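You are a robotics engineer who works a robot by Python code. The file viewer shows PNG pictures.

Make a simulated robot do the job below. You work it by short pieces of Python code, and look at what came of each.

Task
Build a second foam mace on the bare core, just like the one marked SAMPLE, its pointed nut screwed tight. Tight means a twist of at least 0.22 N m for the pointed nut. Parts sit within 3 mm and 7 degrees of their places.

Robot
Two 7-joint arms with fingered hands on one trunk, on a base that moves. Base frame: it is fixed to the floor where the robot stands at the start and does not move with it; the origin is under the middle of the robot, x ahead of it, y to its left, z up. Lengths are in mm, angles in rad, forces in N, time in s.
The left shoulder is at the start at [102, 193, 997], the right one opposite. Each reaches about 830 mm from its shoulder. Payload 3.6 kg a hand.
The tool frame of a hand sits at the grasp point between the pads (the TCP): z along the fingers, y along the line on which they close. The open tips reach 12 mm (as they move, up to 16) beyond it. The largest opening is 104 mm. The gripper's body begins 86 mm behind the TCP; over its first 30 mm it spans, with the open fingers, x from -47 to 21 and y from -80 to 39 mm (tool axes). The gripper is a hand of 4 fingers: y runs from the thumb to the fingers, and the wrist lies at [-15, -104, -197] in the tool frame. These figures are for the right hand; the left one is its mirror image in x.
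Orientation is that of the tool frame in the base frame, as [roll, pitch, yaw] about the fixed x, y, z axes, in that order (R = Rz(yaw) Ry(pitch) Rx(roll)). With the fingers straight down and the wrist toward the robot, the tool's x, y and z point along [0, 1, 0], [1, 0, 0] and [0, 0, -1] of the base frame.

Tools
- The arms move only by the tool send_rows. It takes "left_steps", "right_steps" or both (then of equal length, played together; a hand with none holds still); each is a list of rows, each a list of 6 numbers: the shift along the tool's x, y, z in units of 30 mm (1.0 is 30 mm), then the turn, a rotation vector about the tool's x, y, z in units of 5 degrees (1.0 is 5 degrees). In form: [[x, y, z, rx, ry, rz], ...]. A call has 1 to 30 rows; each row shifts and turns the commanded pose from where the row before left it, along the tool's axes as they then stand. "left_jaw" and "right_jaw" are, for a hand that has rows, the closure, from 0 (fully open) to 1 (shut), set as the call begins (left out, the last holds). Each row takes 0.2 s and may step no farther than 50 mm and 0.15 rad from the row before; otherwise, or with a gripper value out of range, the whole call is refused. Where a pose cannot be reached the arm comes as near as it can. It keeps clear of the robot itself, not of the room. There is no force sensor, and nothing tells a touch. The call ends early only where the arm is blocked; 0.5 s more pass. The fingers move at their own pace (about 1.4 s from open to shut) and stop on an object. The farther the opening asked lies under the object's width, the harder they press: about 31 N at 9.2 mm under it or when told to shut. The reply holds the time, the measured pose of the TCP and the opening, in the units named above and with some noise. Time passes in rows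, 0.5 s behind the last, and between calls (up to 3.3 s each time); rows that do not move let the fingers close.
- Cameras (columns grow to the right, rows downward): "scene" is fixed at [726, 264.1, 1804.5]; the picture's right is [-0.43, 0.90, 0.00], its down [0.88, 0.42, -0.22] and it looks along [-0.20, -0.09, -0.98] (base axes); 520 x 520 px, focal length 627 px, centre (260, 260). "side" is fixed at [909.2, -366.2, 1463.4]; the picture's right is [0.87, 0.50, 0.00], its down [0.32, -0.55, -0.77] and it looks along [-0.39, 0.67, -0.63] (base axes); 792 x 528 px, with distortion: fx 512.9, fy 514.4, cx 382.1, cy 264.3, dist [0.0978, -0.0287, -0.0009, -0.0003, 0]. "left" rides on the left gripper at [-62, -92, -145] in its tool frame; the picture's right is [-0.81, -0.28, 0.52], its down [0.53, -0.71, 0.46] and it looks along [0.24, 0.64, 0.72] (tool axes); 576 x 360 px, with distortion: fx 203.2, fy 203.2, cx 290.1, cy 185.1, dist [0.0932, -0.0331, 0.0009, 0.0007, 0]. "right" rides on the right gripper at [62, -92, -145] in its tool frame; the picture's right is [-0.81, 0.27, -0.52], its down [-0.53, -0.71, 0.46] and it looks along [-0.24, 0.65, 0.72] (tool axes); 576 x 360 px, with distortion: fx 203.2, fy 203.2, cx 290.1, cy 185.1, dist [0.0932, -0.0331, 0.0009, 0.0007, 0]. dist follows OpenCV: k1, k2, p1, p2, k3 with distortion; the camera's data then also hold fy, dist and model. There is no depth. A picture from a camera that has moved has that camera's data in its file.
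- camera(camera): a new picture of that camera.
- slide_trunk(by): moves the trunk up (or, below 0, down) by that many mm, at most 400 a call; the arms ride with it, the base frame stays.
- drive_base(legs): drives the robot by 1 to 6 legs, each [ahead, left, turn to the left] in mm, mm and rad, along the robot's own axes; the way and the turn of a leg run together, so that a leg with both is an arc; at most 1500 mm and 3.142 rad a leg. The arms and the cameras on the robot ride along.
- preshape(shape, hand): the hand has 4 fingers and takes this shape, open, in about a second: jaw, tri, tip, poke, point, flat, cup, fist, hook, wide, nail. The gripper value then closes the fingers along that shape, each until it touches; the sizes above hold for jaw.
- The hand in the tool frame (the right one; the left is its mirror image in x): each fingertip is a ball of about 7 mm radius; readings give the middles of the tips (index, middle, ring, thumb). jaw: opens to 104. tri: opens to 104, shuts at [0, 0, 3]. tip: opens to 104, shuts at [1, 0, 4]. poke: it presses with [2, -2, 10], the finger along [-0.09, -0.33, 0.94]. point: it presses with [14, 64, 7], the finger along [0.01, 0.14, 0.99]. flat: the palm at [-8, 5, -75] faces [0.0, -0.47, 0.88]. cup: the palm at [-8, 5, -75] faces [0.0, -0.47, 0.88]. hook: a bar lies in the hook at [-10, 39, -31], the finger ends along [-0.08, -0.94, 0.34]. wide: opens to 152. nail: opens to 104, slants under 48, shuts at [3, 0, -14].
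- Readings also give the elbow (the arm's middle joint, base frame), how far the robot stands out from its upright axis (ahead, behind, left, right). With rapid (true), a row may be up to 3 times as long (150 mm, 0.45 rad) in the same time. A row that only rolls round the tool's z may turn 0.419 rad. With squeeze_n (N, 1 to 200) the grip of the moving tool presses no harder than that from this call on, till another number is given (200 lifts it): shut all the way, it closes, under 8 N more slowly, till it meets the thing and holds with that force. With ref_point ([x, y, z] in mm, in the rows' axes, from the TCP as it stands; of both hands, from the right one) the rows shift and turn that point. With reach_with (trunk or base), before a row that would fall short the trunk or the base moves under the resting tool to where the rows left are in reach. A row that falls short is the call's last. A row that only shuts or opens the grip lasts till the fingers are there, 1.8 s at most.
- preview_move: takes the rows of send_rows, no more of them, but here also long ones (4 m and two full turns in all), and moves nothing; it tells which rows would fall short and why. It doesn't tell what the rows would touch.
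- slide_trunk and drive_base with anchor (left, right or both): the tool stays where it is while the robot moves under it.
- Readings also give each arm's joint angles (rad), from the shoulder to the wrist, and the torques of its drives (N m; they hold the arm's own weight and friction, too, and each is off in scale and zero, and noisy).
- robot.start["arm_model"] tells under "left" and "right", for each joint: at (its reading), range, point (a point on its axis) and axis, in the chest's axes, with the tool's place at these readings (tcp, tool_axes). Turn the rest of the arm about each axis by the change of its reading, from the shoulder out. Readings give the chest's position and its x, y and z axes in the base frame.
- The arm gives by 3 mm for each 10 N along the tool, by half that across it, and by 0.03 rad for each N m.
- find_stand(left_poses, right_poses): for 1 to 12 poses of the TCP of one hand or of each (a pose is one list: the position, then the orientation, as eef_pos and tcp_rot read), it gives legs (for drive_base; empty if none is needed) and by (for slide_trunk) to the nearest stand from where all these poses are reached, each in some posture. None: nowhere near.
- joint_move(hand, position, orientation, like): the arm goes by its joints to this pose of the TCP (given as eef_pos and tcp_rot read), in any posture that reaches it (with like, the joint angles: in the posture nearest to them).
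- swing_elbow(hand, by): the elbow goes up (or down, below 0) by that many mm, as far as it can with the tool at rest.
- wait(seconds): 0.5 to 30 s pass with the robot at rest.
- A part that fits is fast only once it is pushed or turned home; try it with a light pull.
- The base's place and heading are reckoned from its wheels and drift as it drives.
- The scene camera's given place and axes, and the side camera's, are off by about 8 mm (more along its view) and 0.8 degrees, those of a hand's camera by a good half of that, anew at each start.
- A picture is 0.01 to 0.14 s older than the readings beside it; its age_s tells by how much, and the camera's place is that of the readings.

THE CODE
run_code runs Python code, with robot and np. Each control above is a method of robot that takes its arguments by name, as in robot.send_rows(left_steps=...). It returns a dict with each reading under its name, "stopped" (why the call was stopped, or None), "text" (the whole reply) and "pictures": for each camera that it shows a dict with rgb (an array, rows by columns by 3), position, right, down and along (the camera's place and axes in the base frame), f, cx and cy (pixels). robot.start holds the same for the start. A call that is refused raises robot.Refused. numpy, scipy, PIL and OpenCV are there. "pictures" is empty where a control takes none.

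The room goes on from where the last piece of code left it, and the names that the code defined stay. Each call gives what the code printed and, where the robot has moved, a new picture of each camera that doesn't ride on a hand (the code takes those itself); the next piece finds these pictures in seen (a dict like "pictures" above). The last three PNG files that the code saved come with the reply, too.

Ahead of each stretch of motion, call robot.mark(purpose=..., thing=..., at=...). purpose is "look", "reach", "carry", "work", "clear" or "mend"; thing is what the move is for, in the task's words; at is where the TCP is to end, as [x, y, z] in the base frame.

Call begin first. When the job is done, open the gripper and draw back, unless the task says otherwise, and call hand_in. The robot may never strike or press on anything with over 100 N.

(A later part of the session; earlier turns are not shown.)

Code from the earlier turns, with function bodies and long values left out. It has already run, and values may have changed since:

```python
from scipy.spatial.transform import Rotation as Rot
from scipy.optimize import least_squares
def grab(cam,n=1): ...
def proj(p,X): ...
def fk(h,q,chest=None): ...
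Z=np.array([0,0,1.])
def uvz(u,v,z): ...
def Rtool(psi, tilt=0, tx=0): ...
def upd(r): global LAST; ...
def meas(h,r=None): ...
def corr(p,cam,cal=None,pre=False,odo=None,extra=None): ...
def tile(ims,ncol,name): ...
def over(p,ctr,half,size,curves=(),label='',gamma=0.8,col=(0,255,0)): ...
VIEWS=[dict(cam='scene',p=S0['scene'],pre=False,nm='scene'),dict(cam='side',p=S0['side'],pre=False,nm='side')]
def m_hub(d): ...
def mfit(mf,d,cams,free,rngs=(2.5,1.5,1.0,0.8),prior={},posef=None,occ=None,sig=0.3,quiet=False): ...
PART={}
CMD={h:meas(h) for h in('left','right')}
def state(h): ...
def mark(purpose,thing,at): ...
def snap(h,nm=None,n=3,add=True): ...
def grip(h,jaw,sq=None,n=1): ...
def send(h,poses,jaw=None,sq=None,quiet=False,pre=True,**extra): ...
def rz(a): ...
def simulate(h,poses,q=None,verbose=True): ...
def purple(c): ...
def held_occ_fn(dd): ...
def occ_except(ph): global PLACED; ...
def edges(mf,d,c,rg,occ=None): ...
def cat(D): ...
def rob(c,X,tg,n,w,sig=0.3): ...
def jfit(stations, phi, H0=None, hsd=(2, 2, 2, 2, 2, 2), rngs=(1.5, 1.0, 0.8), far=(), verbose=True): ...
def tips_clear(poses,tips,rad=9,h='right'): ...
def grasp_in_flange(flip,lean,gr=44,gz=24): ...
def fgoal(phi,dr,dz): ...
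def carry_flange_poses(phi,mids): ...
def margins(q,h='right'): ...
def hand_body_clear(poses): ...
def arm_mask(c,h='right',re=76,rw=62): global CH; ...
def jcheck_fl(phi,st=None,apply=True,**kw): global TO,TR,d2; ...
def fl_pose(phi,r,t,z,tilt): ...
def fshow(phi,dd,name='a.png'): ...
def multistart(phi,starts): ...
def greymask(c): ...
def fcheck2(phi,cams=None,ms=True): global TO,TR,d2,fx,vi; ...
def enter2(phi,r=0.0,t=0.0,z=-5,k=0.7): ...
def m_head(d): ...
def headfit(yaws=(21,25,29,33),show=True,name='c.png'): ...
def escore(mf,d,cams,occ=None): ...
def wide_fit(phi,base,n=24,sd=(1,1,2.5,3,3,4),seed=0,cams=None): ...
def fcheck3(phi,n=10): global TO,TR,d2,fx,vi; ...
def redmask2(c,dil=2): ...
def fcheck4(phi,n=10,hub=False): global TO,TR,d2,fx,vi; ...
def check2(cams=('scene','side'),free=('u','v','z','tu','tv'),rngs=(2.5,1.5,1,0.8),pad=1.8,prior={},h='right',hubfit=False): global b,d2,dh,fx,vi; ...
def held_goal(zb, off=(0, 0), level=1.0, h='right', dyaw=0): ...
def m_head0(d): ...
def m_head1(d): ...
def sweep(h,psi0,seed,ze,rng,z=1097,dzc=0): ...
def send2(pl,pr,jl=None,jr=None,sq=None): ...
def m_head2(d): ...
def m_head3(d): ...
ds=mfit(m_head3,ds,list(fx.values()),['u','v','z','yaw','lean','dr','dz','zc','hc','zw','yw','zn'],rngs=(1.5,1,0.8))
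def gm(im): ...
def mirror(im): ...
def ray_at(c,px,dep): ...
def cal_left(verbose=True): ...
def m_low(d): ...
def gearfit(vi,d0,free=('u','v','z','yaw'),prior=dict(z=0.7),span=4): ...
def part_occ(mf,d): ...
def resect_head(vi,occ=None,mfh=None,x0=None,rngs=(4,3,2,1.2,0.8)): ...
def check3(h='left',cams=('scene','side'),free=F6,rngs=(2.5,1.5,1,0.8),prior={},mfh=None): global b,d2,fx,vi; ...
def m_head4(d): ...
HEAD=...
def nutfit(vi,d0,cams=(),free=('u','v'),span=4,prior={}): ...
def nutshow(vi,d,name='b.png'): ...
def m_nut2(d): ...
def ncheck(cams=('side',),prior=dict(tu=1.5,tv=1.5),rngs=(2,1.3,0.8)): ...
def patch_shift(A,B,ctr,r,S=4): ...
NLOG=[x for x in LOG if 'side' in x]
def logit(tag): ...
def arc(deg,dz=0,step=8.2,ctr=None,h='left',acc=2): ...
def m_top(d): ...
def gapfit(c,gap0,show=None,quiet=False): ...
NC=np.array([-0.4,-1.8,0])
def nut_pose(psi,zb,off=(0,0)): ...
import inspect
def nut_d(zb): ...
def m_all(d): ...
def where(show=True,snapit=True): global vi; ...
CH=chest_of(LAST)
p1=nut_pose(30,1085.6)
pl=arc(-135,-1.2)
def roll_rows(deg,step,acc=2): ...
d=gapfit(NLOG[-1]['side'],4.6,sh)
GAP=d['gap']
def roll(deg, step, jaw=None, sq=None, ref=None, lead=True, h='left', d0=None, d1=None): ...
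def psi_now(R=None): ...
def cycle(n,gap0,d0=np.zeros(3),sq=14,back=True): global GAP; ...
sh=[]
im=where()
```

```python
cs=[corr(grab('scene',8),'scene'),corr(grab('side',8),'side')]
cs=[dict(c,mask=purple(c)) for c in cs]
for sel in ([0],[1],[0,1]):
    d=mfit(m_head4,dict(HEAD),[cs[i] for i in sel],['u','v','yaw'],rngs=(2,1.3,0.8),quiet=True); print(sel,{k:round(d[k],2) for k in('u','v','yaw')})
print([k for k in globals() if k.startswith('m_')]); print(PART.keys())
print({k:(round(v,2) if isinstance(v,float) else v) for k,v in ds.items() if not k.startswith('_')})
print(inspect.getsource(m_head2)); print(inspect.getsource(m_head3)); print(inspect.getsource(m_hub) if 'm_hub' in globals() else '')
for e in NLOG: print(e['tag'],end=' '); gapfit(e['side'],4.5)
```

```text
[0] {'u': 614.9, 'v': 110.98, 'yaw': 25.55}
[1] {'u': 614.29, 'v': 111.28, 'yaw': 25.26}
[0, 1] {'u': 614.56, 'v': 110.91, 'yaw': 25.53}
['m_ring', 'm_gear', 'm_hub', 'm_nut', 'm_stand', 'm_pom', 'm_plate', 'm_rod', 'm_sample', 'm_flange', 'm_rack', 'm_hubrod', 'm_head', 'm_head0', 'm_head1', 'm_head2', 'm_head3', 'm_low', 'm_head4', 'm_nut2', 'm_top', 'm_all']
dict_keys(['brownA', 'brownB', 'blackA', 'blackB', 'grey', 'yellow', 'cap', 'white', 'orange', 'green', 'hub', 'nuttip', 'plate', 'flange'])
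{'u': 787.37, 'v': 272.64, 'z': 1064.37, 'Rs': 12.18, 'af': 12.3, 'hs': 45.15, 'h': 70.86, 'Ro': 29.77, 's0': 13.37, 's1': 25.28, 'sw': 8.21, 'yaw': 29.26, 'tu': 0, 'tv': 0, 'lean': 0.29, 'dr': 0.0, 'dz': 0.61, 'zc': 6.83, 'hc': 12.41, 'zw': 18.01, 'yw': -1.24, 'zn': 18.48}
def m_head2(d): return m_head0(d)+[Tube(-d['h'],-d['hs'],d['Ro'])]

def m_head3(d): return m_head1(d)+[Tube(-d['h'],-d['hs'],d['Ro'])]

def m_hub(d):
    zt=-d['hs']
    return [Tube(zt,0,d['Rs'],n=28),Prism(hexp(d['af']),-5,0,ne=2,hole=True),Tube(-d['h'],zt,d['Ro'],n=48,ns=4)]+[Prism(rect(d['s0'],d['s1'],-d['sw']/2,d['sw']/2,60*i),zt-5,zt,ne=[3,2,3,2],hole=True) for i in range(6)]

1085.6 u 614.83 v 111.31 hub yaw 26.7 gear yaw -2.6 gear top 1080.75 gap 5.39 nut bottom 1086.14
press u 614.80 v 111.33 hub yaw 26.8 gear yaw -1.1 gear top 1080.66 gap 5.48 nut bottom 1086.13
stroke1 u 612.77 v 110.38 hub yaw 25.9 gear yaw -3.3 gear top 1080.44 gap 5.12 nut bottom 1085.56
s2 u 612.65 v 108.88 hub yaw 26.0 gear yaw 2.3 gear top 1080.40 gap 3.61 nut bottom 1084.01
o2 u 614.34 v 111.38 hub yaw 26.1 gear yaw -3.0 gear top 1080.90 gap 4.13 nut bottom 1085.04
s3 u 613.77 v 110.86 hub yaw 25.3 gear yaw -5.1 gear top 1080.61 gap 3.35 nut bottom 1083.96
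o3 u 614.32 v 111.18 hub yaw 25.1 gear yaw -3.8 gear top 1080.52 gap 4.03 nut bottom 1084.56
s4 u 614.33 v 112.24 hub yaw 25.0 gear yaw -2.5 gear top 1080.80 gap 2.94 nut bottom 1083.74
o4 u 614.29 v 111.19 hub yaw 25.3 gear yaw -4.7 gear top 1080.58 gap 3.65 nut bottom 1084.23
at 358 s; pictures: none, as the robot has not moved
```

```python
for k,v in list(globals().items()):
    if isinstance(v,dict) and ('yaw' in v) and ('u' in v): print(k,{a:(round(float(b),1)) for a,b in v.items() if not a.startswith('_') and np.isscalar(b) and not isinstance(b,str)})
for k,v in PART.items(): print(k,{a:(round(float(b),1)) for a,b in v[1].items() if not a.startswith('_') and np.isscalar(b) and not isinstance(b,str)})
```

```text
d {'u': 614.6, 'v': 110.9, 'z': 1062.3, 'Rs': 12.2, 'af': 12.3, 'hs': 45.1, 'h': 70.9, 'Ro': 29.8, 's0': 13.4, 's1': 25.3, 'sw': 8.2, 'yaw': 25.5, 'tu': 0.0, 'tv': 0.0, 'lean': 2.3, 'dr': 0.1, 'dz': 0.9, 'zc': 7.5, 'hc': 13.5, 'zw': 17.9, 'yw': 2.4, 'zn': 18.7, 'wu': 0.5, 'wv': 0.4}
ST {'u': 615.4, 'v': 112.8, 'z': 754.8, 'yaw': -0.6, 'a': 48.5, 't': 8.0, 'af1': 51.2, 'h1': 36.3, 'af2': 29.4, 'h2': 52.7}
SS {'u': 786.9, 'v': 295.9, 'z': 756.9, 'yaw': -0.7, 'a': 48.7, 't': 0.2, 'af1': 51.1, 'h1': 36.0, 'af2': 29.4, 'h2': 52.5}
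d1 {'r0': 13.0, 'r1': 24.4, 'ch': 1.3, 'Ht': 31.0, 'Hn': 11.6, 'rn': 33.0, 'rb': 43.1, 'Hb': 27.4, 'ro': 57.6, 'Ho': 9.2, 'th': 7.2, 'u': 612.8, 'v': 112.3, 'z': 1025.9, 'tu': -2.9, 'tv': -1.1, 'yaw': -149.0}
d2 {'u': 613.1, 'v': 101.8, 'z': 1140.0, 'h': 50.6, 'hc': 35.6, 'Ro': 17.4, 'Rc': 15.6, 'Rt': 3.5, 'tu': 3.0, 'tv': -1.0, 'yaw': -120.0}
d3 {'r0': 13.0, 'r1': 24.4, 'ch': 1.3, 'Ht': 31.0, 'Hn': 11.6, 'rn': 33.0, 'rb': 43.1, 'Hb': 27.4, 'ro': 57.6, 'Ho': 9.2, 'th': 7.2, 'u': 655.7, 'v': -239.0, 'z': 764.2, 'tu': 0.4, 'tv': -2.3, 'yaw': -87.2, 'h': 18.0}
ROD {'u': 614.6, 'v': 111.2, 'z': 1093.9, 'af': 11.8, 'L': 285.0, 'ls': 18.0, 'rs': 3.3, 'yaw': -0.6, 'tu': 0.1, 'tv': 0.0}
SA {'u': 787.0, 'v': 271.7, 'z': 0.0, 'yaw': 0.0, 'z0': 804.3, 'pr': 27.0, 'zo': 919.4, 'zg': 968.7, 'zy': 980.1, 'zgr': 988.7, 'zh': 1019.1, 'zc0': 1059.2, 'zc1': 1071.4, 'zw': 1082.3, 'zn': 1097.7, 'ztip': 1133.0, 'yo': 7.2, 'yg': 8.6, 'yw': 9.8, 'yf': 29.5, 'r0': 14.0, 'r1': 24.8, 'tab': 18.0, 'zn0': -0.9, 'rn': 31.3, 'rb': 42.7, 'zb0': -17.7, 'ro': 58.0, 'zo0': 5.3, 'zo1': 21.2, 'zb1': 41.5, 'zn1': 24.6, 'zt': 45.0, 'th': 7.0}
do {'u': 584.4, 'v': -32.4, 'z': 750.2, 'Ro': 29.1, 'Rr': 24.7, 'w': 6.5, 'ri': 7.4, 'h': 10.2, 'yaw': 9.9}
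dd {'u': 556.1, 'v': 253.5, 'z': 751.0, 'Ro': 23.6, 'Rr': 19.1, 'w': 5.4, 'ri': 7.1, 'h': 10.2, 'yaw': 1.4}
dg {'u': 845.4, 'v': -98.6, 'z': 750.2, 'Ro': 29.3, 'Rr': 24.7, 'w': 6.5, 'ri': 7.4, 'h': 10.2, 'yaw': 0.2}
dh {'u': 614.5, 'v': 111.3, 'z': 1062.2, 'Rs': 12.2, 'af': 12.3, 'hs': 45.1, 'h': 70.9, 'Ro': 29.8, 's0': 13.4, 's1': 25.3, 'sw': 8.2, 'yaw': 27.9, 'tu': -0.2, 'tv': 0.0}
RK {'r0': 13.0, 'r1': 24.4, 'tab': 18.0, 'zn0': 0.8, 'rn': 33.0, 'rb': 43.1, 'zb0': -13.9, 'ro': 57.6, 'zo0': 4.5, 'zo1': 23.0, 'zb1': 40.9, 'zn1': 24.7, 'zt': 44.5, 'th': 7.2, 'u': 537.7, 'v': -237.3, 'z': 762.3, 'yaw': -91.0, 'pitch': 40.1, 'ka': 0.2, 'kb': 30.9, 'k0': -19.3, 'k1': 220.1, 'kz': -0.6, 'lean': 2.4, 'ch': 1.3, 'Ht': 31.0, 'Hn': 11.6, 'Hb': 27.4, 'Ho': 9.2}
dH {'u': 614.6, 'v': 111.2, 'z': 1062.2, 'Rs': 12.2, 'af': 12.3, 'hs': 45.1, 'h': 70.9, 'Ro': 29.8, 's0': 13.4, 's1': 25.3, 'sw': 8.2, 'yaw': 27.1, 'tu': 0.1, 'tv': 0.0}
dHs {'u': 614.3, 'v': 111.1, 'z': 1062.2, 'Rs': 12.2, 'af': 12.3, 'hs': 45.1, 'h': 70.9, 'Ro': 29.8, 's0': 13.4, 's1': 25.3, 'sw': 8.2, 'yaw': 29.0, 'tu': 0.1, 'tv': 0.0}
dm {'u': 614.8, 'v': 111.3, 'z': 1062.2, 'Rs': 12.2, 'af': 12.3, 'hs': 45.1, 'h': 70.9, 'Ro': 29.8, 's0': 13.4, 's1': 25.3, 'sw': 8.2, 'yaw': 27.0, 'tu': 0.0, 'tv': 0.0, 'lean': 2.5, 'dr': 0.0, 'dz': 1.2, 'zc': 8.0, 'hc': 13.5, 'zw': 18.2, 'yw': -1.0, 'zn': 18.7}
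dHn {'u': 614.5, 'v': 111.1, 'z': 1062.3, 'Rs': 12.2, 'af': 12.3, 'hs': 45.1, 'h': 70.9, 'Ro': 29.8, 's0': 13.4, 's1': 25.3, 'sw': 8.2, 'yaw': 28.1, 'tu': 0.1, 'tv': 0.0}
db {'r0': 13.0, 'r1': 24.4, 'ch': 1.3, 'Ht': 31.0, 'Hn': 11.6, 'rn': 33.0, 'rb': 43.1, 'Hb': 27.4, 'ro': 57.6, 'Ho': 9.2, 'th': 7.2, 'u': 611.9, 'v': 111.4, 'z': 1030.0, 'tu': -2.1, 'tv': -2.4, 'yaw': -146.7}
keep {'u': 614.6, 'v': 111.2, 'z': 1062.2, 'Rs': 12.2, 'af': 12.3, 'hs': 45.1, 'h': 70.9, 'Ro': 29.8, 's0': 13.4, 's1': 25.3, 'sw': 8.2, 'yaw': 27.1, 'tu': 0.1, 'tv': 0.0}
ds {'u': 787.4, 'v': 272.6, 'z': 1064.4, 'Rs': 12.2, 'af': 12.3, 'hs': 45.1, 'h': 70.9, 'Ro': 29.8, 's0': 13.4, 's1': 25.3, 'sw': 8.2, 'yaw': 29.3, 'tu': 0.0, 'tv': 0.0, 'lean': 0.3, 'dr': 0.0, 'dz': 0.6, 'zc': 6.8, 'hc': 12.4, 'zw': 18.0, 'yw': -1.2, 'zn': 18.5}
dc {'u': 615.0, 'v': 112.2, 'z': 1069.6, 'Ro': 29.5, 'ri': 7.3, 'h': 12.6, 'tu': 0.5, 'tv': -0.3, 'yaw': -17.1}
d0 {'u': 642.9, 'v': 246.3, 'z': 791.6, 'h': 50.6, 'hc': 36.0, 'Ro': 17.3, 'Rc': 16.6, 'Rt': 2.2, 'tu': 0.0, 'tv': 0.0, 'yaw': 0.0}
HEAD {'u': 614.8, 'v': 111.3, 'z': 1062.3, 'Rs': 12.2, 'af': 12.3, 'hs': 45.1, 'h': 70.9, 'Ro': 29.8, 's0': 13.4, 's1': 25.3, 'sw': 8.2, 'yaw': 27.0, 'tu': 0.0, 'tv': 0.0, 'lean': 2.3, 'dr': 0.1, 'dz': 0.9, 'zc': 7.5, 'hc': 13.5, 'zw': 17.9, 'yw': 2.4, 'zn': 18.7, 'wu': 0.5, 'wv': 0.4}
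dq {'u': 612.8, 'v': 114.6, 'z': 1148.6, 'h': 50.6, 'hc': 35.4, 'Ro': 17.3, 'Rc': 15.8, 'Rt': 3.3, 'tu': -3.5, 'tv': 0.7, 'yaw': 40.1}
brownA {'u': 714.8, 'v': -153.2, 'z': 766.8, 'Ro': 16.3, 'ri': 7.3, 'h': 27.0}
brownB {'u': 748.3, 'v': -82.4, 'z': 766.8, 'Ro': 16.3, 'ri': 7.3, 'h': 27.0}
blackA {'u': 836.3, 'v': -265.6, 'z': 767.0, 'Ro': 16.3, 'ri': 7.3, 'h': 27.0}
blackB {'u': 839.7, 'v': -178.9, 'z': 767.0, 'Ro': 16.3, 'ri': 7.3, 'h': 27.0}
grey {'u': 691.3, 'v': 0.1, 'z': 789.1, 'Ro': 13.2, 'ri': 7.3, 'h': 49.0}
yellow {'u': 776.8, 'v': 9.6, 'z': 752.2, 'Ro': 21.6, 'ri': 7.3, 'h': 12.2}
cap {'u': 572.4, 'v': -150.5, 'z': 753.1, 'Ro': 29.5, 'ri': 7.3, 'h': 13.1}
white {'u': 554.0, 'v': 253.9, 'z': 750.1, 'Ro': 23.6, 'Rr': 19.1, 'w': 5.4, 'ri': 7.1, 'h': 10.2, 'yaw': 2.2}
orange {'u': 584.5, 'v': -32.4, 'z': 750.2, 'Ro': 29.1, 'Rr': 24.7, 'w': 6.5, 'ri': 7.4, 'h': 10.2, 'yaw': 10.2}
green {'u': 845.3, 'v': -98.5, 'z': 750.2, 'Ro': 29.3, 'Rr': 24.7, 'w': 6.5, 'ri': 7.4, 'h': 10.2, 'yaw': 0.1}
hub {'u': 754.0, 'v': 111.6, 'z': 811.6, 'Rs': 12.2, 'af': 12.3, 'hs': 45.1, 'h': 70.9, 'Ro': 29.8, 's0': 13.4, 's1': 25.3, 'sw': 8.2, 'yaw': 32.9}
nuttip {'u': 641.1, 'v': 245.8, 'z': 790.9, 'h': 50.6, 'hc': 35.6, 'Ro': 17.4, 'Rc': 15.6, 'Rt': 3.5}
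plate {'u': 614.1, 'v': 111.4, 'z': 748.4, 'yaw': -0.6, 'a': 48.5, 't': 8.0}
flange {'r0': 13.0, 'r1': 24.4, 'ch': 1.3, 'Ht': 31.0, 'Hn': 11.6, 'rn': 33.0, 'rb': 43.1, 'Hb': 27.4, 'ro': 57.6, 'Ho': 9.2, 'th': 7.2, 'u': 617.8, 'v': -239.0, 'z': 763.1, 'tu': 2.4, 'tv': -0.0, 'yaw': -91.0, 'h': 18.0}
at 358 s; pictures: none, as the robot has not moved
```

```python
HEAD['yaw']=25.4
def cycle(n,gap0,d0=np.zeros(3),sq=14,back=True,up=0.2):
    global GAP
    mark('work','pointed nut',CMD['left'][0])
    roll(-135,11,jaw=1.0,sq=sq,d0=d0,d1=-0.5*Z+uvz(0.4,0.9,0)); logit('s%d'%n); print('   turn error deg %.2f'%(psi_now(meas('left')[1])-psi_now()))
    d=gapfit(NLOG[-1]['side'],gap0)
    if not back: return
    mark('reach','pointed nut',CMD['left'][0])
    roll(135,14,jaw=0.52,d0=-uvz(0.4,0.9,0)+up*Z); logit('o%d'%n)
    d=gapfit(NLOG[-1]['side'],gap0,sh); GAP=d['gap']+d['z']+d['zw']-HEAD['z']-HEAD['zw']
    return d
sh=[]; g=3.6
for n in (5,6,7,8):
    d=cycle(n,g-0.45); g=d['gap']
    if g<1.6 or LAST['left_joint angles'][0]>2.8: break
im=where()
tile([im]+sh[-2:],3,'a.png')
```

```text
left t=361.8 uvz [ 616.1  110.6 1098.5] err [-0.2 -0.2  0.8] [-0.36  0.33 -0.05] open 26.4 tips [-9.7, 19.7, 4.0] [0.3, -22.2, 2.4] 
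   q [ 2.14  0.74 -1.41  1.78  2.2  -1.35 -0.84] elbow [ 481.  429. 1227.] chest z 1202.9
   tq [12.68, -0.31, 7.28, 1.11, 0.5, 0.58, -0.06]
   turn error deg -0.05
u 613.57 v 109.90 hub yaw 25.7 gear yaw -2.1 gear top 1080.56 gap 2.27 nut bottom 1082.83
left t=365.7 uvz [ 616.6  111.7 1098.6] err [-0.8 -1.3  0.7] [0.   0.11 0.11] open 49.0 tips [-8.5, 32.2, 4.3] [0.4, -32.2, 3.4] 
   q [ 2.6   0.48 -1.75  2.2   1.48 -1.69  2.1 ] elbow [ 485.  354. 1342.] chest z 1199.3
   tq [11.57, 0.29, 5.64, -1.55, -0.73, -0.37, -0.05]
u 614.33 v 111.31 hub yaw 25.7 gear yaw -3.3 gear top 1080.69 gap 3.14 nut bottom 1083.83
left t=369.7 uvz [ 615.4  110.1 1098.1] err [-1.  -0.8  0.7] [-0.53  0.38 -0.22] open 23.5 tips [-9.3, 17.4, 3.7] [0.1, -23.8, 3.4] 
   q [ 2.17  0.74 -1.43  1.78  2.22 -1.34 -0.85] elbow [ 480.  426. 1229.] chest z 1198.4
   tq [12.79, -0.14, 7.36, 0.51, 0.63, 0.35, -0.01]
   turn error deg -0.22
u 614.02 v 112.24 hub yaw 25.1 gear yaw -0.0 gear top 1080.41 gap 1.90 nut bottom 1082.31
left t=373.6 uvz [ 617.   112.9 1098. ] err [-0.4 -0.2  0.4] [-0.2   0.12  0.34] open 49.2 tips [-9.3, 32.3, 5.1] [-0.6, -32.6, 3.6] 
   q [ 2.6   0.48 -1.77  2.2   1.48 -1.67  2.11] elbow [ 484.  358. 1347.] chest z 1201.9
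   tq [11.05, 0.56, 5.16, -1.21, -0.67, -0.37, -0.03]
u 614.19 v 112.40 hub yaw 25.0 gear yaw -4.1 gear top 1080.66 gap 1.88 nut bottom 1082.54
left t=377.6 uvz [ 615.2  109.4 1097.2] err [-1.2 -1.5  0.1] [-0.26  0.25 -0.17] open 25.4 tips [-8.4, 19.5, 5.0] [0.3, -23.9, 3.3] 
   q [ 2.18  0.74 -1.44  1.78  2.22 -1.33 -0.85] elbow [ 479.  427. 1235.] chest z 1199.4
   tq [12.95, -0.31, 7.65, 0.76, 0.62, 0.41, -0.03]
   turn error deg -0.17
u 611.72 v 112.45 hub yaw 26.0 gear yaw -2.7 gear top 1080.80 gap 0.53 nut bottom 1081.33
left t=381.5 uvz [ 616.1  112.5 1096.8] err [-1.3 -0.5 -0.5] [-0.45 -0.02  0.51] open 50.0 tips [-9.0, 31.9, 4.2] [-0.4, -33.2, 2.5] 
   q [ 2.64  0.48 -1.79  2.2   1.5  -1.65  2.11] elbow [ 479.  355. 1349.] chest z 1198.7
   tq [10.21, 0.04, 5.18, -0.91, -0.85, -0.3, -0.04]
u 614.23 v 112.32 hub yaw 26.2 gear yaw -3.2 gear top 1080.76 gap 1.55 nut bottom 1082.31
resect [-0.25  2.89 -0.45  0.98  1.37  3.4 ] score 246 of 422
true tcp [ 615.81  113.   1096.44] cmd [ 617.4   113.05 1097.3 ] meas [ 616.05  112.51 1096.8 ] dR true-cmd [-0.38 -0.26  0.25]
nut bottom centre in tool [-0.9  -1.71 14.13]
at 381 s; pictures: scene, side, a.png
```

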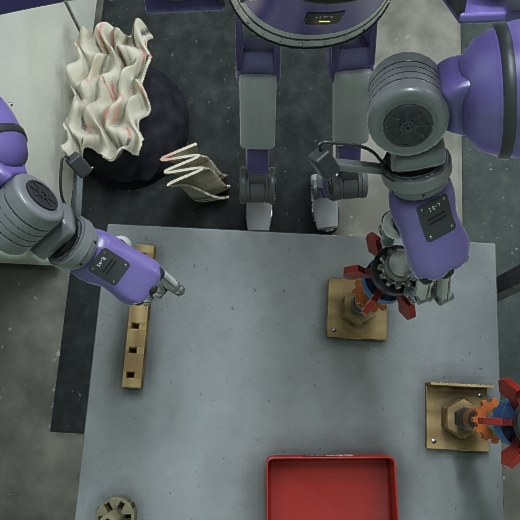

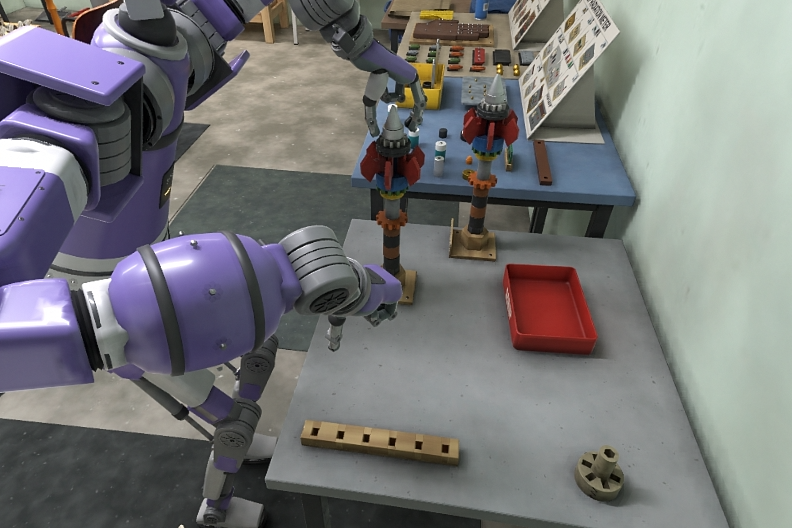

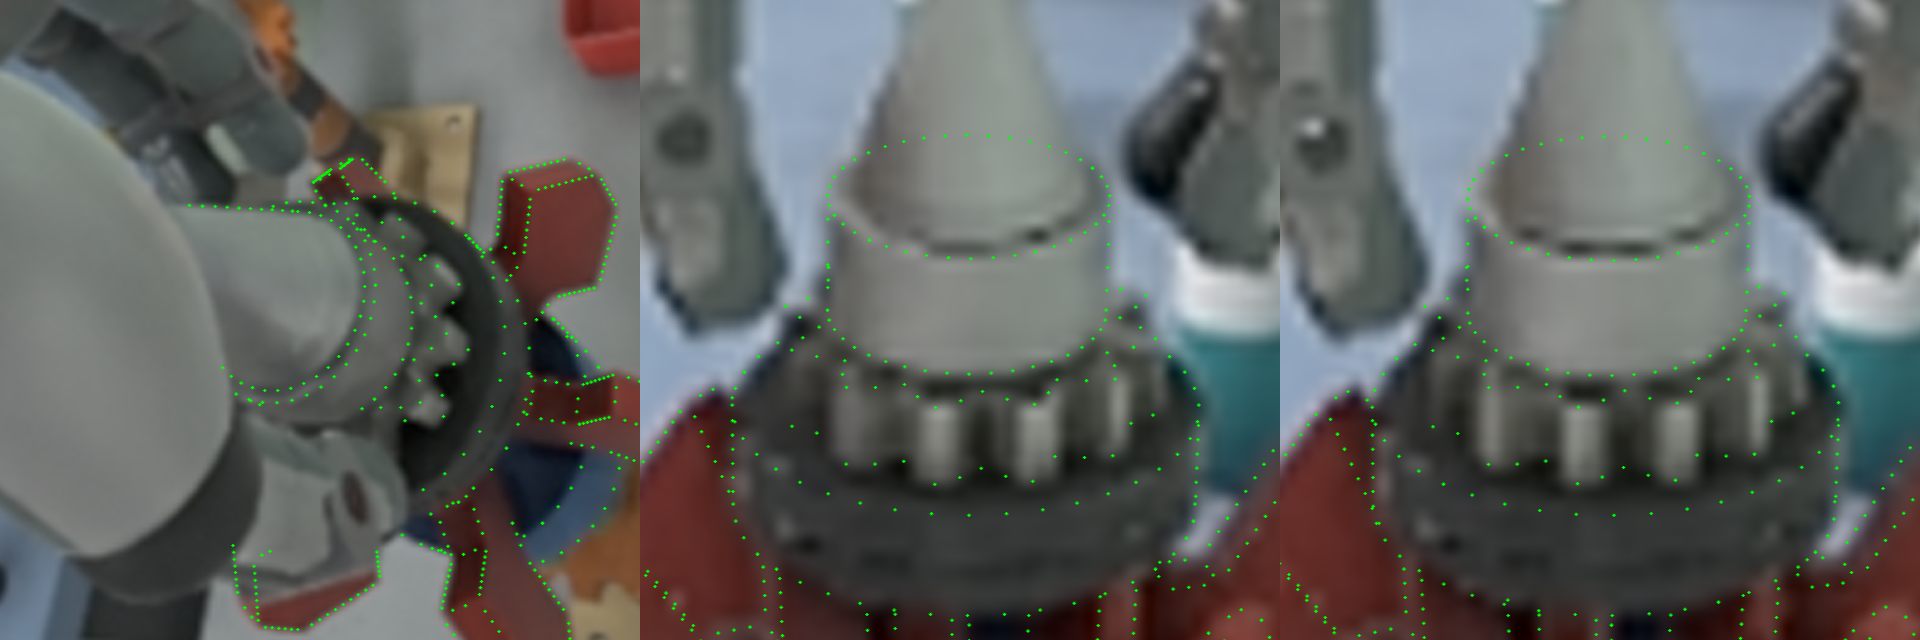

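```python
O=[e for e in NLOG if e['tag'][0]=='o']
c=O[0]['side']; X=uvz(614.5,111.3,1085)
print(proj(c,X),proj(c,X+Z)-proj(c,X),proj(c,X+uvz(0,1,0))-proj(c,X),proj(c,X+uvz(1,0,0))-proj(c,X))
ims=[over(e['side'],proj(c,uvz(614.5,111.3,1075))[0],45,480,[],gamma=0.8) for e in O]
tile(ims,3,'a.png')
```

```text
[[392.773 133.435]] [[ 0.009 -0.565]] [[ 0.064 -0.265]] [[0.593 0.033]]
at 381 s; pictures: a.png
```

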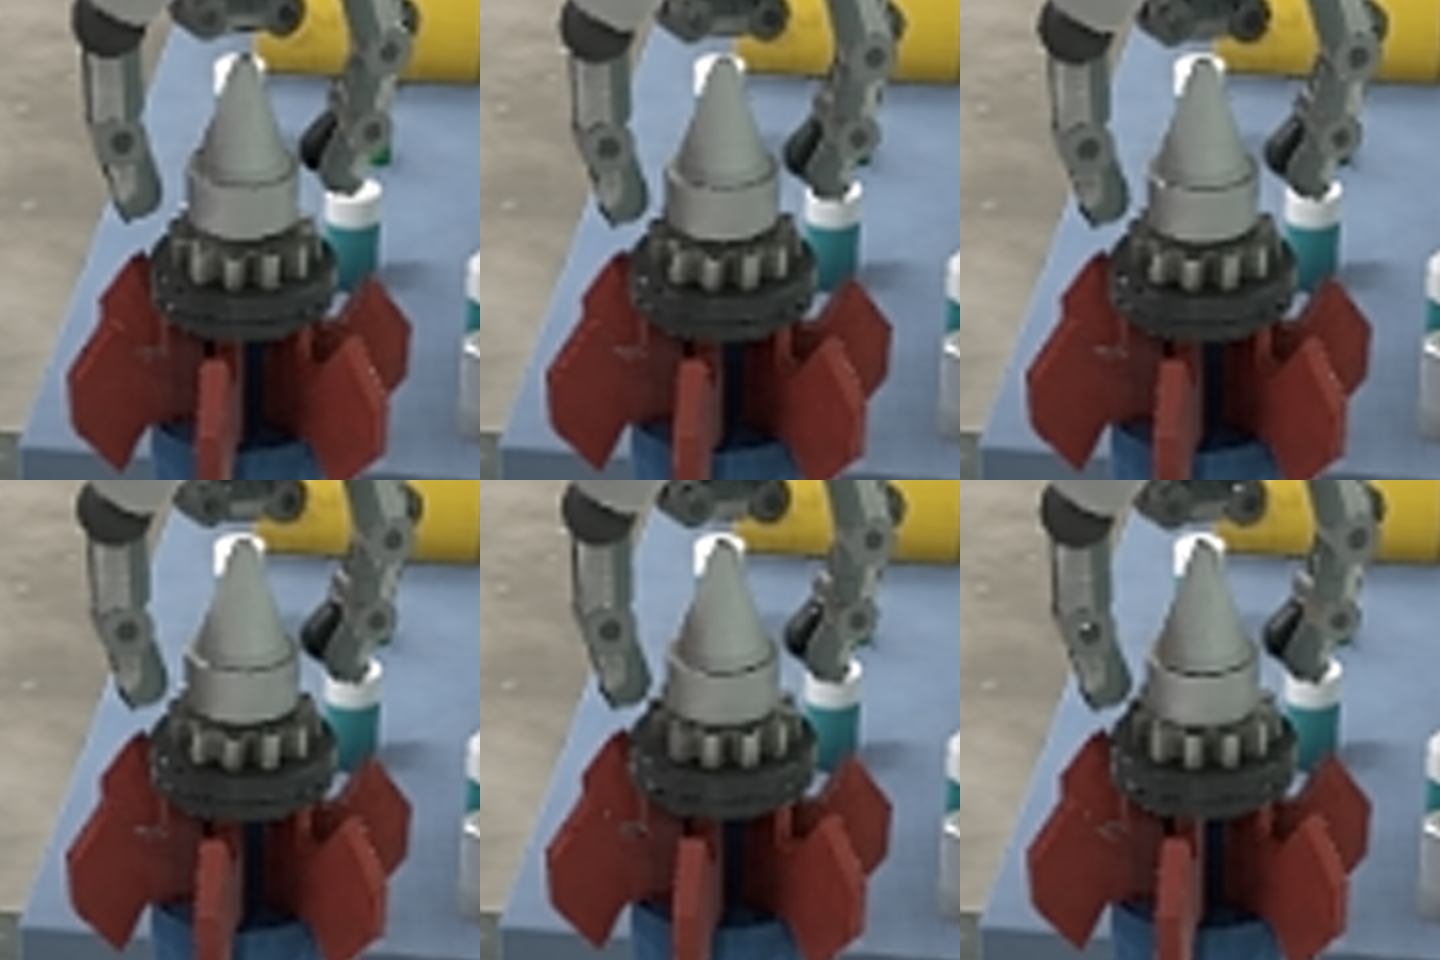

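```python
from scipy import ndimage as ndi
def ecc(A,B,x0,x1,y0,y1):
    A=ndi.gaussian_filter(np.asarray(A,float),(0.6,0.6,0)); B=ndi.gaussian_filter(np.asarray(B,float),(0.6,0.6,0)); yy,xx=np.mgrid[y0:y1+1,x0:x1+1]
    a=A[yy,xx]; 
    def f(p):
        b=np.stack([ndi.map_coordinates(B[max(y0-12,0):y1+13,x0-12:x1+13,k],[yy-max(y0-12,0)+p[1],xx-(x0-12)+p[0]],order=3) for k in range(3)],-1)
        return (b*p[2]+p[3]-a).ravel()
    return least_squares(f,[0,0,1,0],diff_step=None,x_scale=[1,1,0.1,10]).x[:2]
def edge_y(im,x0=389,x1=396,y0=131,y1=143):
    g=np.asarray(im,float)[y0:y1+1,x0:x1+1].mean((1,2)); dg=np.maximum(-np.diff(g),0); k=dg.argmax(); s=slice(max(k-2,0),k+3); return y0+0.5+(np.arange(len(dg))[s]*dg[s]).sum()/dg[s].sum()
def sink(im,A=None):
    A=O[0]['side']['rgb']
    hd=ecc(A,im,358,425,150,180); fl=ecc(A,im,372,410,150,160); tip=ecc(A,im,387,398,101,112); ey=edge_y(im)-edge_y(A)
    return hd,fl,tip,ey
for e in [x for x in NLOG if x['tag'][0] in 'o1p']:
    hd,fl,tip,ey=sink(e['side']['rgb']); print(e['tag'],'head',hd.round(2),'cap',fl.round(2),'tip',tip.round(2),'edge %.2f'%ey,' sink mm %.2f'%((ey-hd[1])/0.565))
print(np.array([e['tq'] for e in NLOG if e['tag'][0]=='s']))
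```

```text
1085.6 head [ 0.27 -0.01] cap [ 0.36 -0.15] tip [ 0.08 -0.07] edge -0.66  sink mm -1.15
press head [0.22 0.01] cap [ 0.33 -0.14] tip [ 0.01 -0.03] edge -0.69  sink mm -1.25
o2 head [0. 0.] cap [0. 0.] tip [0. 0.] edge 0.00  sink mm 0.00
o3 head [-0.12  0.04] cap [-0.13  0.15] tip [-0.03  0.25] edge 0.19  sink mm 0.28
o4 head [-0.13  0.08] cap [-0.11  0.14] tip [-0.05  0.51] edge 0.41  sink mm 0.58
o5 head [-0.06  0.05] cap [-0.11  0.08] tip [-0.02  0.59] edge 0.69  sink mm 1.13
o6 head [-0.15 -0.28] cap [-0.08 -0.32] tip [0.03 0.56] edge 0.88  sink mm 2.05
o7 head [-0.   -0.29] cap [-0.01 -0.28] tip [0.02 0.65] edge 0.99  sink mm 2.26
[[12.77  0.04  5.28  1.99  0.15 -0.08 -0.1 ]
 [12.34 -0.55  6.74  0.68  0.51  0.32  0.02]
 [13.05 -0.25  7.28  0.81  0.47  0.41 -0.02]
 [12.64  0.62  7.4   0.51  0.64  0.29 -0.03]
 [12.68 -0.31  7.28  1.11  0.5   0.58 -0.06]
 [12.79 -0.14  7.36  0.51  0.63  0.35 -0.01]
 [12.95 -0.31  7.65  0.76  0.62  0.41 -0.03]]
at 381 s; pictures: none, as the robot has not moved
```

```python
r=robot.camera(camera='side'); print([k for k in r if 'torq' in k or 'tcp' in k], r['time_s'] if 'time_s' in r else None)
if 'left_joint torques' in r:
    T=np.array([robot.camera(camera='side')['left_joint torques'] for i in range(6)]); print(T, T.std(0))
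    print(robot.camera(camera='side')['time_s'])
```

```text
[] None
at 381 s; pictures: none, as the robot has not moved
```

```python
TQ={}
def readings(tag,n=3):
    T=[LAST['left_joint torques']]; P=[psi_now(meas('left')[1])-psi_now()]; Q=[LAST['left_joint angles']]
    for i in range(n):
        upd(robot.wait(seconds=0.5)); T.append(LAST['left_joint torques']); P.append(psi_now(meas('left')[1])-psi_now()); Q.append(LAST['left_joint angles'])
    TQ[tag]=(np.array(T),np.array(P),np.array(Q)); print(tag,'tq',np.mean(T,0).round(2),'sd',np.std(T,0).round(2),'turn err',np.round(P,2))
def back(n,gap0,up=0.3,deg=135):
    global GAP
    mark('reach','pointed nut',CMD['left'][0])
    roll(deg,14,jaw=0.52,d0=-uvz(0.4,0.9,0)+up*Z); logit('o%d'%n)
    d=gapfit(NLOG[-1]['side'],gap0,sh); GAP=d['gap']+d['z']+d['zw']-HEAD['z']-HEAD['zw']
    hd,fl,tip,ey=sink(NLOG[-1]['side']['rgb']); print('   head',hd.round(2),'edge %.2f'%ey,' sink mm %.2f'%((ey-hd[1])/0.565))
sh=[]
cycle(8,1.2,d0=uvz(0.4,0.3,0.3),back=False); readings('s8')
back(8,1.2)
cycle(9,0.8,back=False); readings('s9')
q=np.array(LAST['left_joint angles']); A_=fk('left',q,CH)[3]; print('axis z comps',np.array(A_)[:,2].round(2))
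tile(sh,3,'a.png')
```

```text
left t=386.2 uvz [ 614.2  111.1 1096.4] err [-2.6 -0.  -0.7] [-0.45  0.24  0.29] open 27.4 tips [-9.3, 22.1, 3.3] [0.6, -20.5, 2.4] 
   q [ 2.2   0.75 -1.48  1.79  2.24 -1.31 -0.86] elbow [ 475.  430. 1237.] chest z 1200.6
   tq [13.76, -0.77, 7.64, 0.04, 0.55, 0.35, -0.01]
   turn error deg 0.29
u 611.54 v 111.75 hub yaw 26.4 gear yaw 2.1 gear top 1080.85 gap -0.05 nut bottom 1080.80
s8 tq [13.42 -0.04  7.51  0.45  0.56  0.47 -0.01] sd [0.27 0.43 0.26 0.24 0.02 0.07 0.01] turn err [0.29 0.52 0.52 0.52]
left t=391.6 uvz [ 616.8  114.  1096.9] err [-1.   0.6 -0.5] [-0.32 -0.02  0.28] open 49.8 tips [-8.7, 31.9, 4.1] [-0.5, -32.4, 3.7] 
   q [ 2.64  0.47 -1.8   2.2   1.49 -1.64  2.11] elbow [ 479.  353. 1352.] chest z 1200.6
   tq [10.8, 0.74, 5.2, -1.31, -0.9, -0.22, -0.11]
u 614.35 v 112.38 hub yaw 26.3 gear yaw 2.0 gear top 1080.67 gap 1.40 nut bottom 1082.07
   head [ 0.05 -0.26] edge 1.04  sink mm 2.31
left t=396.0 uvz [ 615.4  110.3 1097.4] err [-1.3 -0.9  0.5] [-0.46  0.42  0.12] open 26.1 tips [-10.3, 20.2, 3.9] [-1.0, -21.6, 3.6] 
   q [ 2.22  0.74 -1.5   1.78  2.25 -1.31 -0.87] elbow [ 479.  431. 1238.] chest z 1199.8
   tq [13.6, -0.44, 7.85, 0.37, 0.73, 0.33, -0.04]
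   turn error deg 0.12
u 611.68 v 113.34 hub yaw 26.0 gear yaw -1.5 gear top 1080.56 gap 0.30 nut bottom 1080.86
s9 tq [13.47 -0.12  7.48  0.53  0.59  0.4  -0.01] sd [0.21 0.2  0.27 0.17 0.08 0.04 0.04] turn err [0.12 0.18 0.24 0.24]
axis z comps [ 0.    0.98 -0.14 -0.97 -0.17  0.47  0.79]
at 398 s; pictures: scene, side, a.png
```

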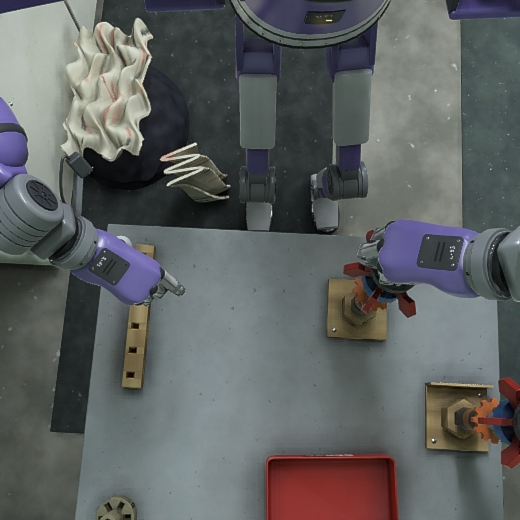

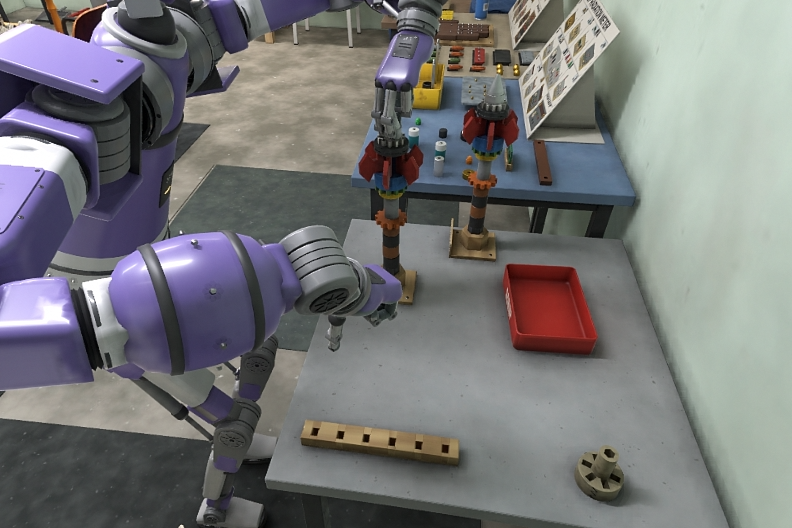

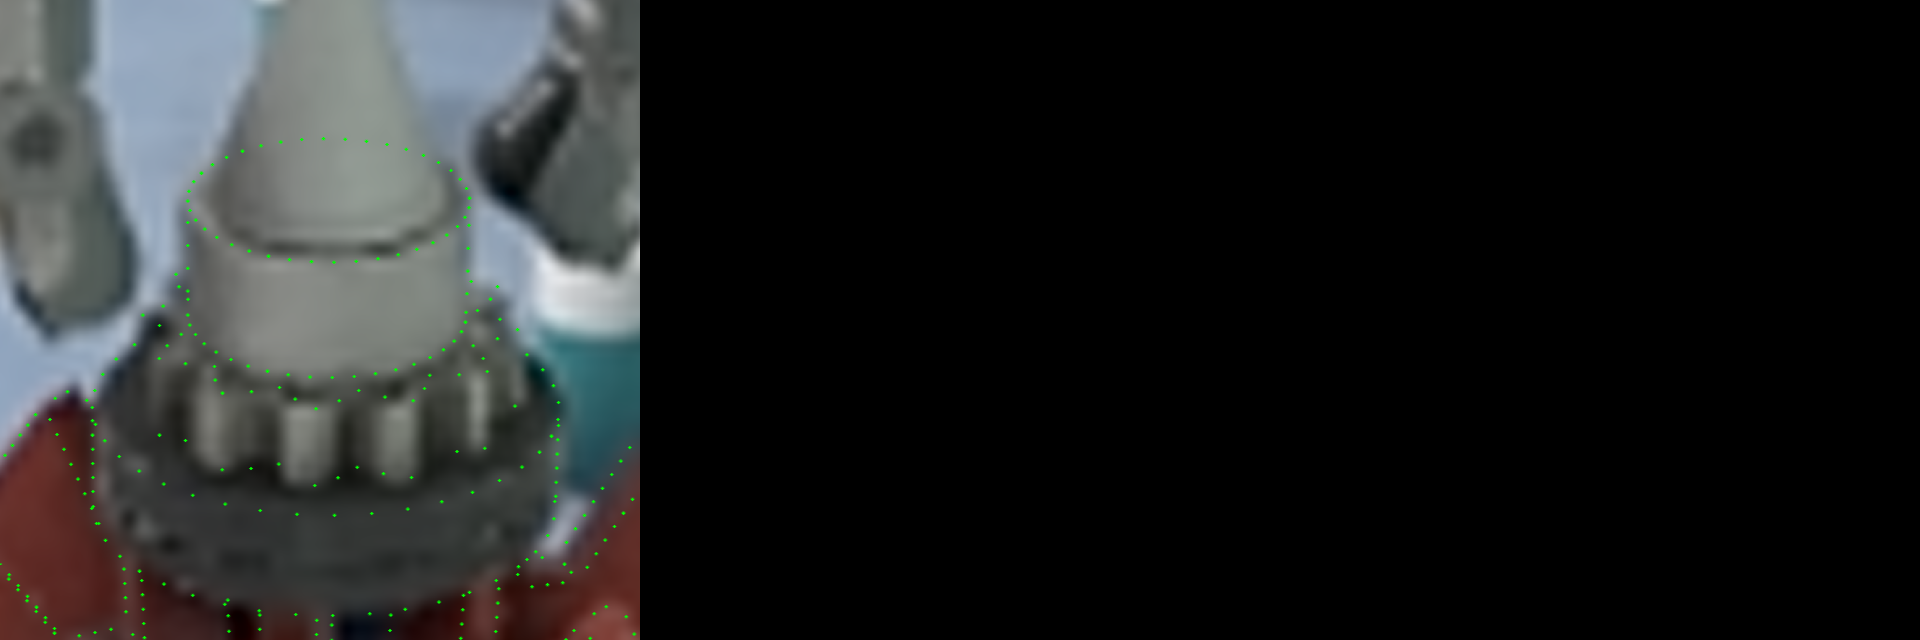

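```python
O=[e for e in NLOG if e['tag'][0]=='o']; c=O[0]['side']
ims=[over(e['side'],proj(c,uvz(614.5,111.3,1086))[0],20,480,[],gamma=0.8,label=e['tag']) for e in O]
s_=O[-1]['side']; Xs=uvz(ds['u'],ds['v'],1088); k=np.linalg.norm(c['position']-uvz(614.5,111.3,1086))/np.linalg.norm(c['position']-Xs)
ims.append(over(s_,proj(c,Xs)[0],20*k,480,[],gamma=0.8,label='sample'))
tile(ims,4,'a.png')
for e in O:
    g=e['side']['rgb'][120:146,389:397].mean((1,2)); print(e['tag'],g.round(0).astype(int).tolist())
p=snap('left'); vi=len(VIEWS)-1; im=where(snapit=False)
S_=[e for e in NLOG if e['tag'][0]=='s'][-3:]
tile([im]+[over(e['side'],proj(c,uvz(614.5,111.3,1086))[0],30,640,[],gamma=0.8,label=e['tag']) for e in S_[-2:]],3,'b.png')
```

```text
o2 [112, 111, 112, 112, 113, 113, 102, 101, 77, 97, 110, 108, 109, 108, 109, 109, 107, 108, 94, 27, 31, 44, 44, 58, 53, 48]
o3 [113, 112, 113, 113, 113, 114, 105, 100, 95, 88, 110, 108, 108, 108, 108, 109, 107, 107, 109, 28, 26, 39, 44, 61, 53, 48]
o4 [116, 115, 116, 115, 115, 115, 112, 103, 105, 72, 114, 110, 108, 108, 109, 111, 110, 107, 113, 51, 22, 39, 39, 64, 54, 48]
o5 [117, 117, 117, 117, 117, 118, 116, 105, 106, 72, 110, 111, 110, 111, 110, 109, 107, 107, 111, 67, 20, 37, 44, 57, 51, 47]
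o6 [115, 115, 114, 116, 115, 115, 115, 105, 103, 96, 74, 110, 108, 109, 109, 109, 107, 103, 105, 83, 29, 44, 65, 57, 54, 49]
o7 [114, 113, 113, 112, 112, 112, 113, 107, 102, 106, 48, 119, 113, 112, 112, 112, 111, 109, 107, 93, 40, 36, 61, 57, 52, 49]
o8 [114, 114, 113, 114, 114, 114, 114, 111, 101, 105, 59, 105, 108, 108, 109, 108, 107, 104, 102, 88, 55, 44, 66, 60, 55, 51]
resect [0.15 1.37 2.21 1.34 2.41 1.54] score 215 of 395
true tcp [ 616.39  108.56 1095.28] cmd [ 616.76  111.17 1096.9 ] meas [ 615.34  110.53 1097.3 ] dR true-cmd [-0.57  0.27  0.22]
nut bottom centre in tool [-2.14 -2.32 13.21]
at 398 s; pictures: a.png, b.png
```

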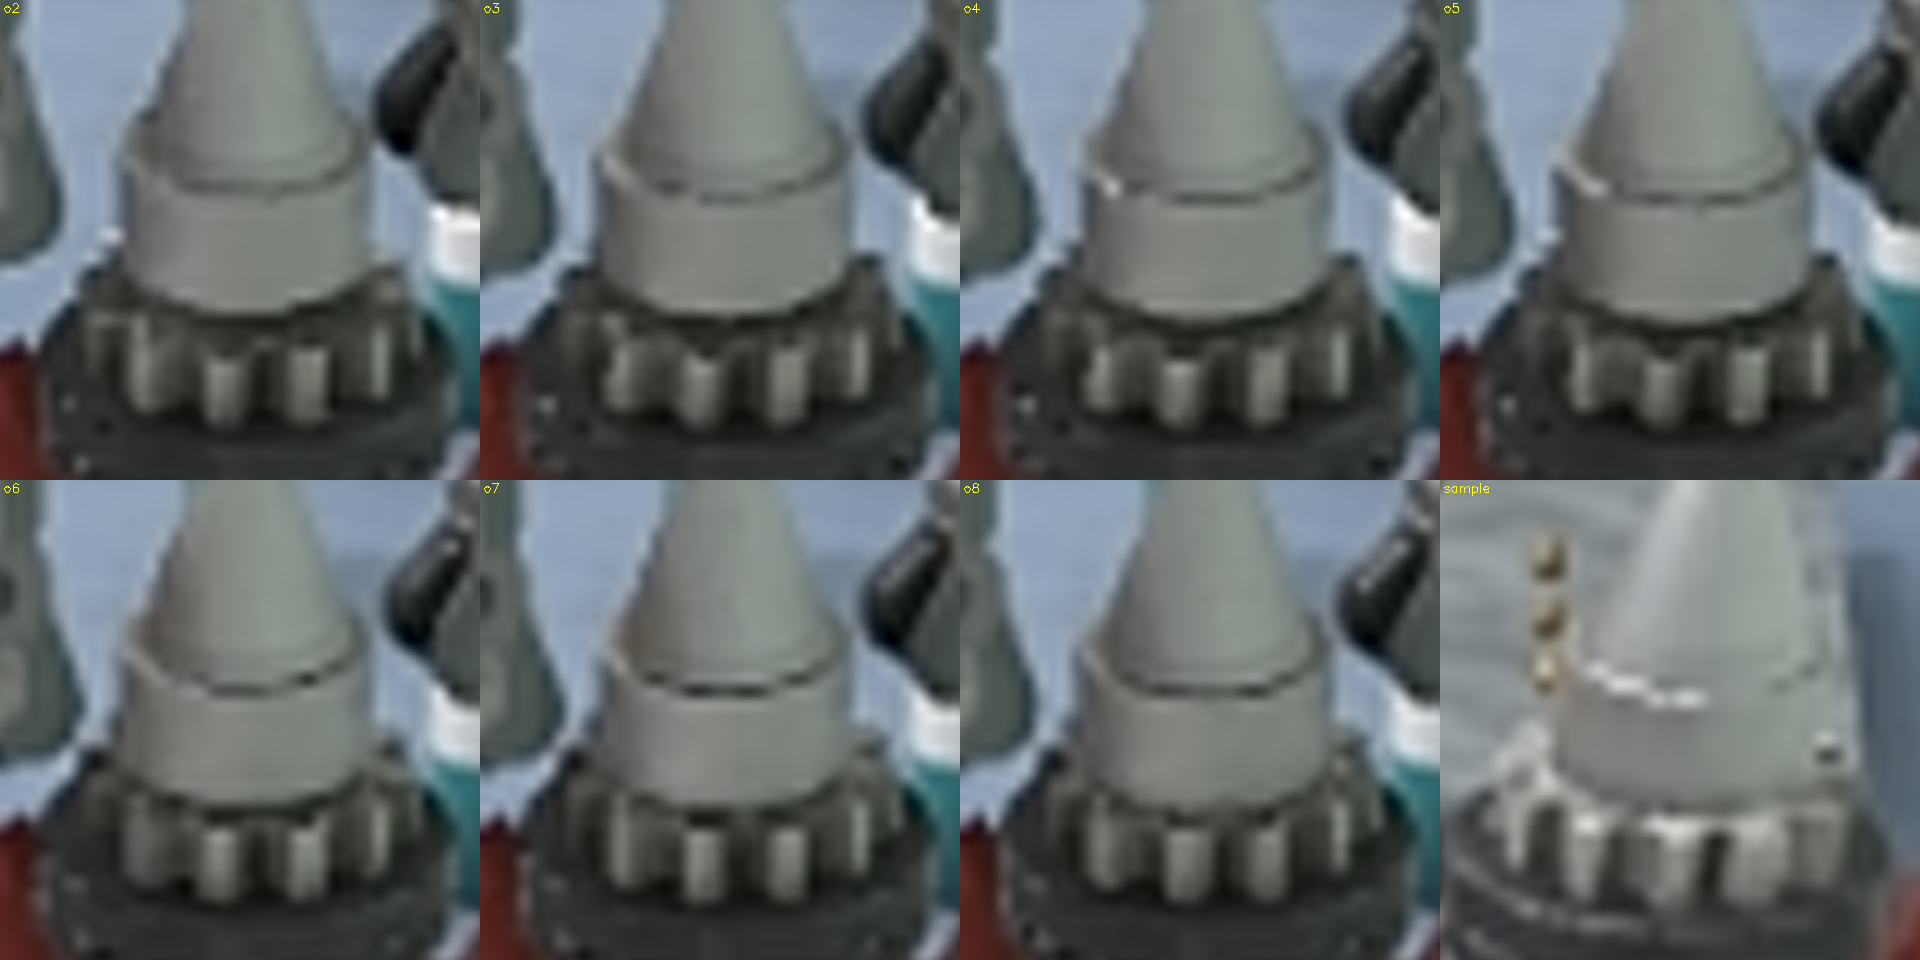

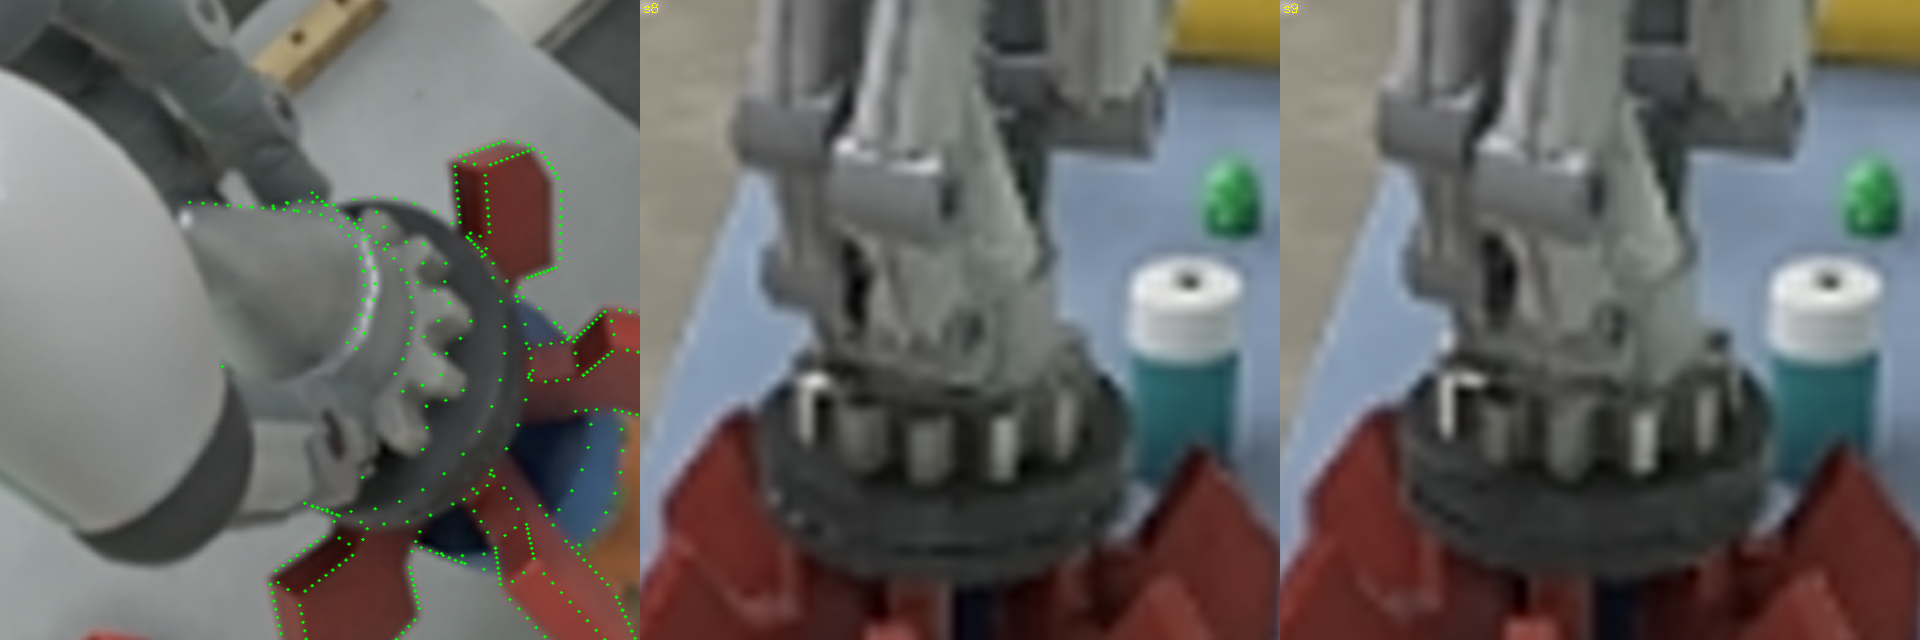

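```python
sh=[]
back(9,1.0,up=0.6)
cycle(10,0.6,d0=uvz(0.6,-0.3,0),back=False); readings('s10',2)
e=NLOG[-2]; print(e['tag'],e['side']['rgb'][120:146,389:397].mean((1,2)).round(0).astype(int).tolist())
O=[e for e in NLOG if e['tag'][0]=='o']
tile([over(e['side'],proj(c,uvz(614.5,111.3,1086))[0],20,480,[],gamma=0.8,label=e['tag']) for e in O[-3:]+[NLOG[-1]]],4,'a.png')
```

```text
left t=401.4 uvz [ 615.5  111.5 1096.9] err [-2.3 -1.8 -0.6] [-0.41  0.13  0.45] open 49.1 tips [-8.8, 32.1, 3.9] [0.2, -33.3, 2.9] 
   q [ 2.63  0.48 -1.78  2.2   1.5  -1.66  2.11] elbow [ 484.  359. 1350.] chest z 1196.9
   tq [11.12, -0.13, 5.22, -1.21, -0.84, -0.32, -0.08]
u 614.26 v 112.33 hub yaw 26.2 gear yaw -2.4 gear top 1080.97 gap 0.14 nut bottom 1081.11
   head [-0.01 -0.24] edge 1.65  sink mm 3.35
left t=405.4 uvz [ 614.9  110.1 1097.4] err [-2.4 -0.8  0.4] [-0.34  0.21  0.35] open 24.1 tips [-8.4, 18.3, 4.1] [-0.3, -23.1, 3.0] 
   q [ 2.18  0.74 -1.45  1.79  2.22 -1.32 -0.85] elbow [ 481.  427. 1232.] chest z 1199.9
   tq [12.66, -0.4, 7.75, 0.34, 0.68, 0.24, 0.0]
   turn error deg 0.35
u 612.31 v 113.32 hub yaw 25.7 gear yaw -1.7 gear top 1080.17 gap -0.09 nut bottom 1080.08
s10 tq [12.88 -0.13  7.22  0.55  0.56  0.34  0.  ] sd [0.22 0.37 0.38 0.15 0.09 0.08 0.04] turn err [0.35 0.35 0.46]
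o9 [114, 114, 113, 114, 115, 114, 114, 112, 102, 103, 87, 83, 109, 108, 108, 108, 107, 105, 102, 89, 70, 46, 63, 56, 53, 49]
at 406 s; pictures: scene, side, a.png
```

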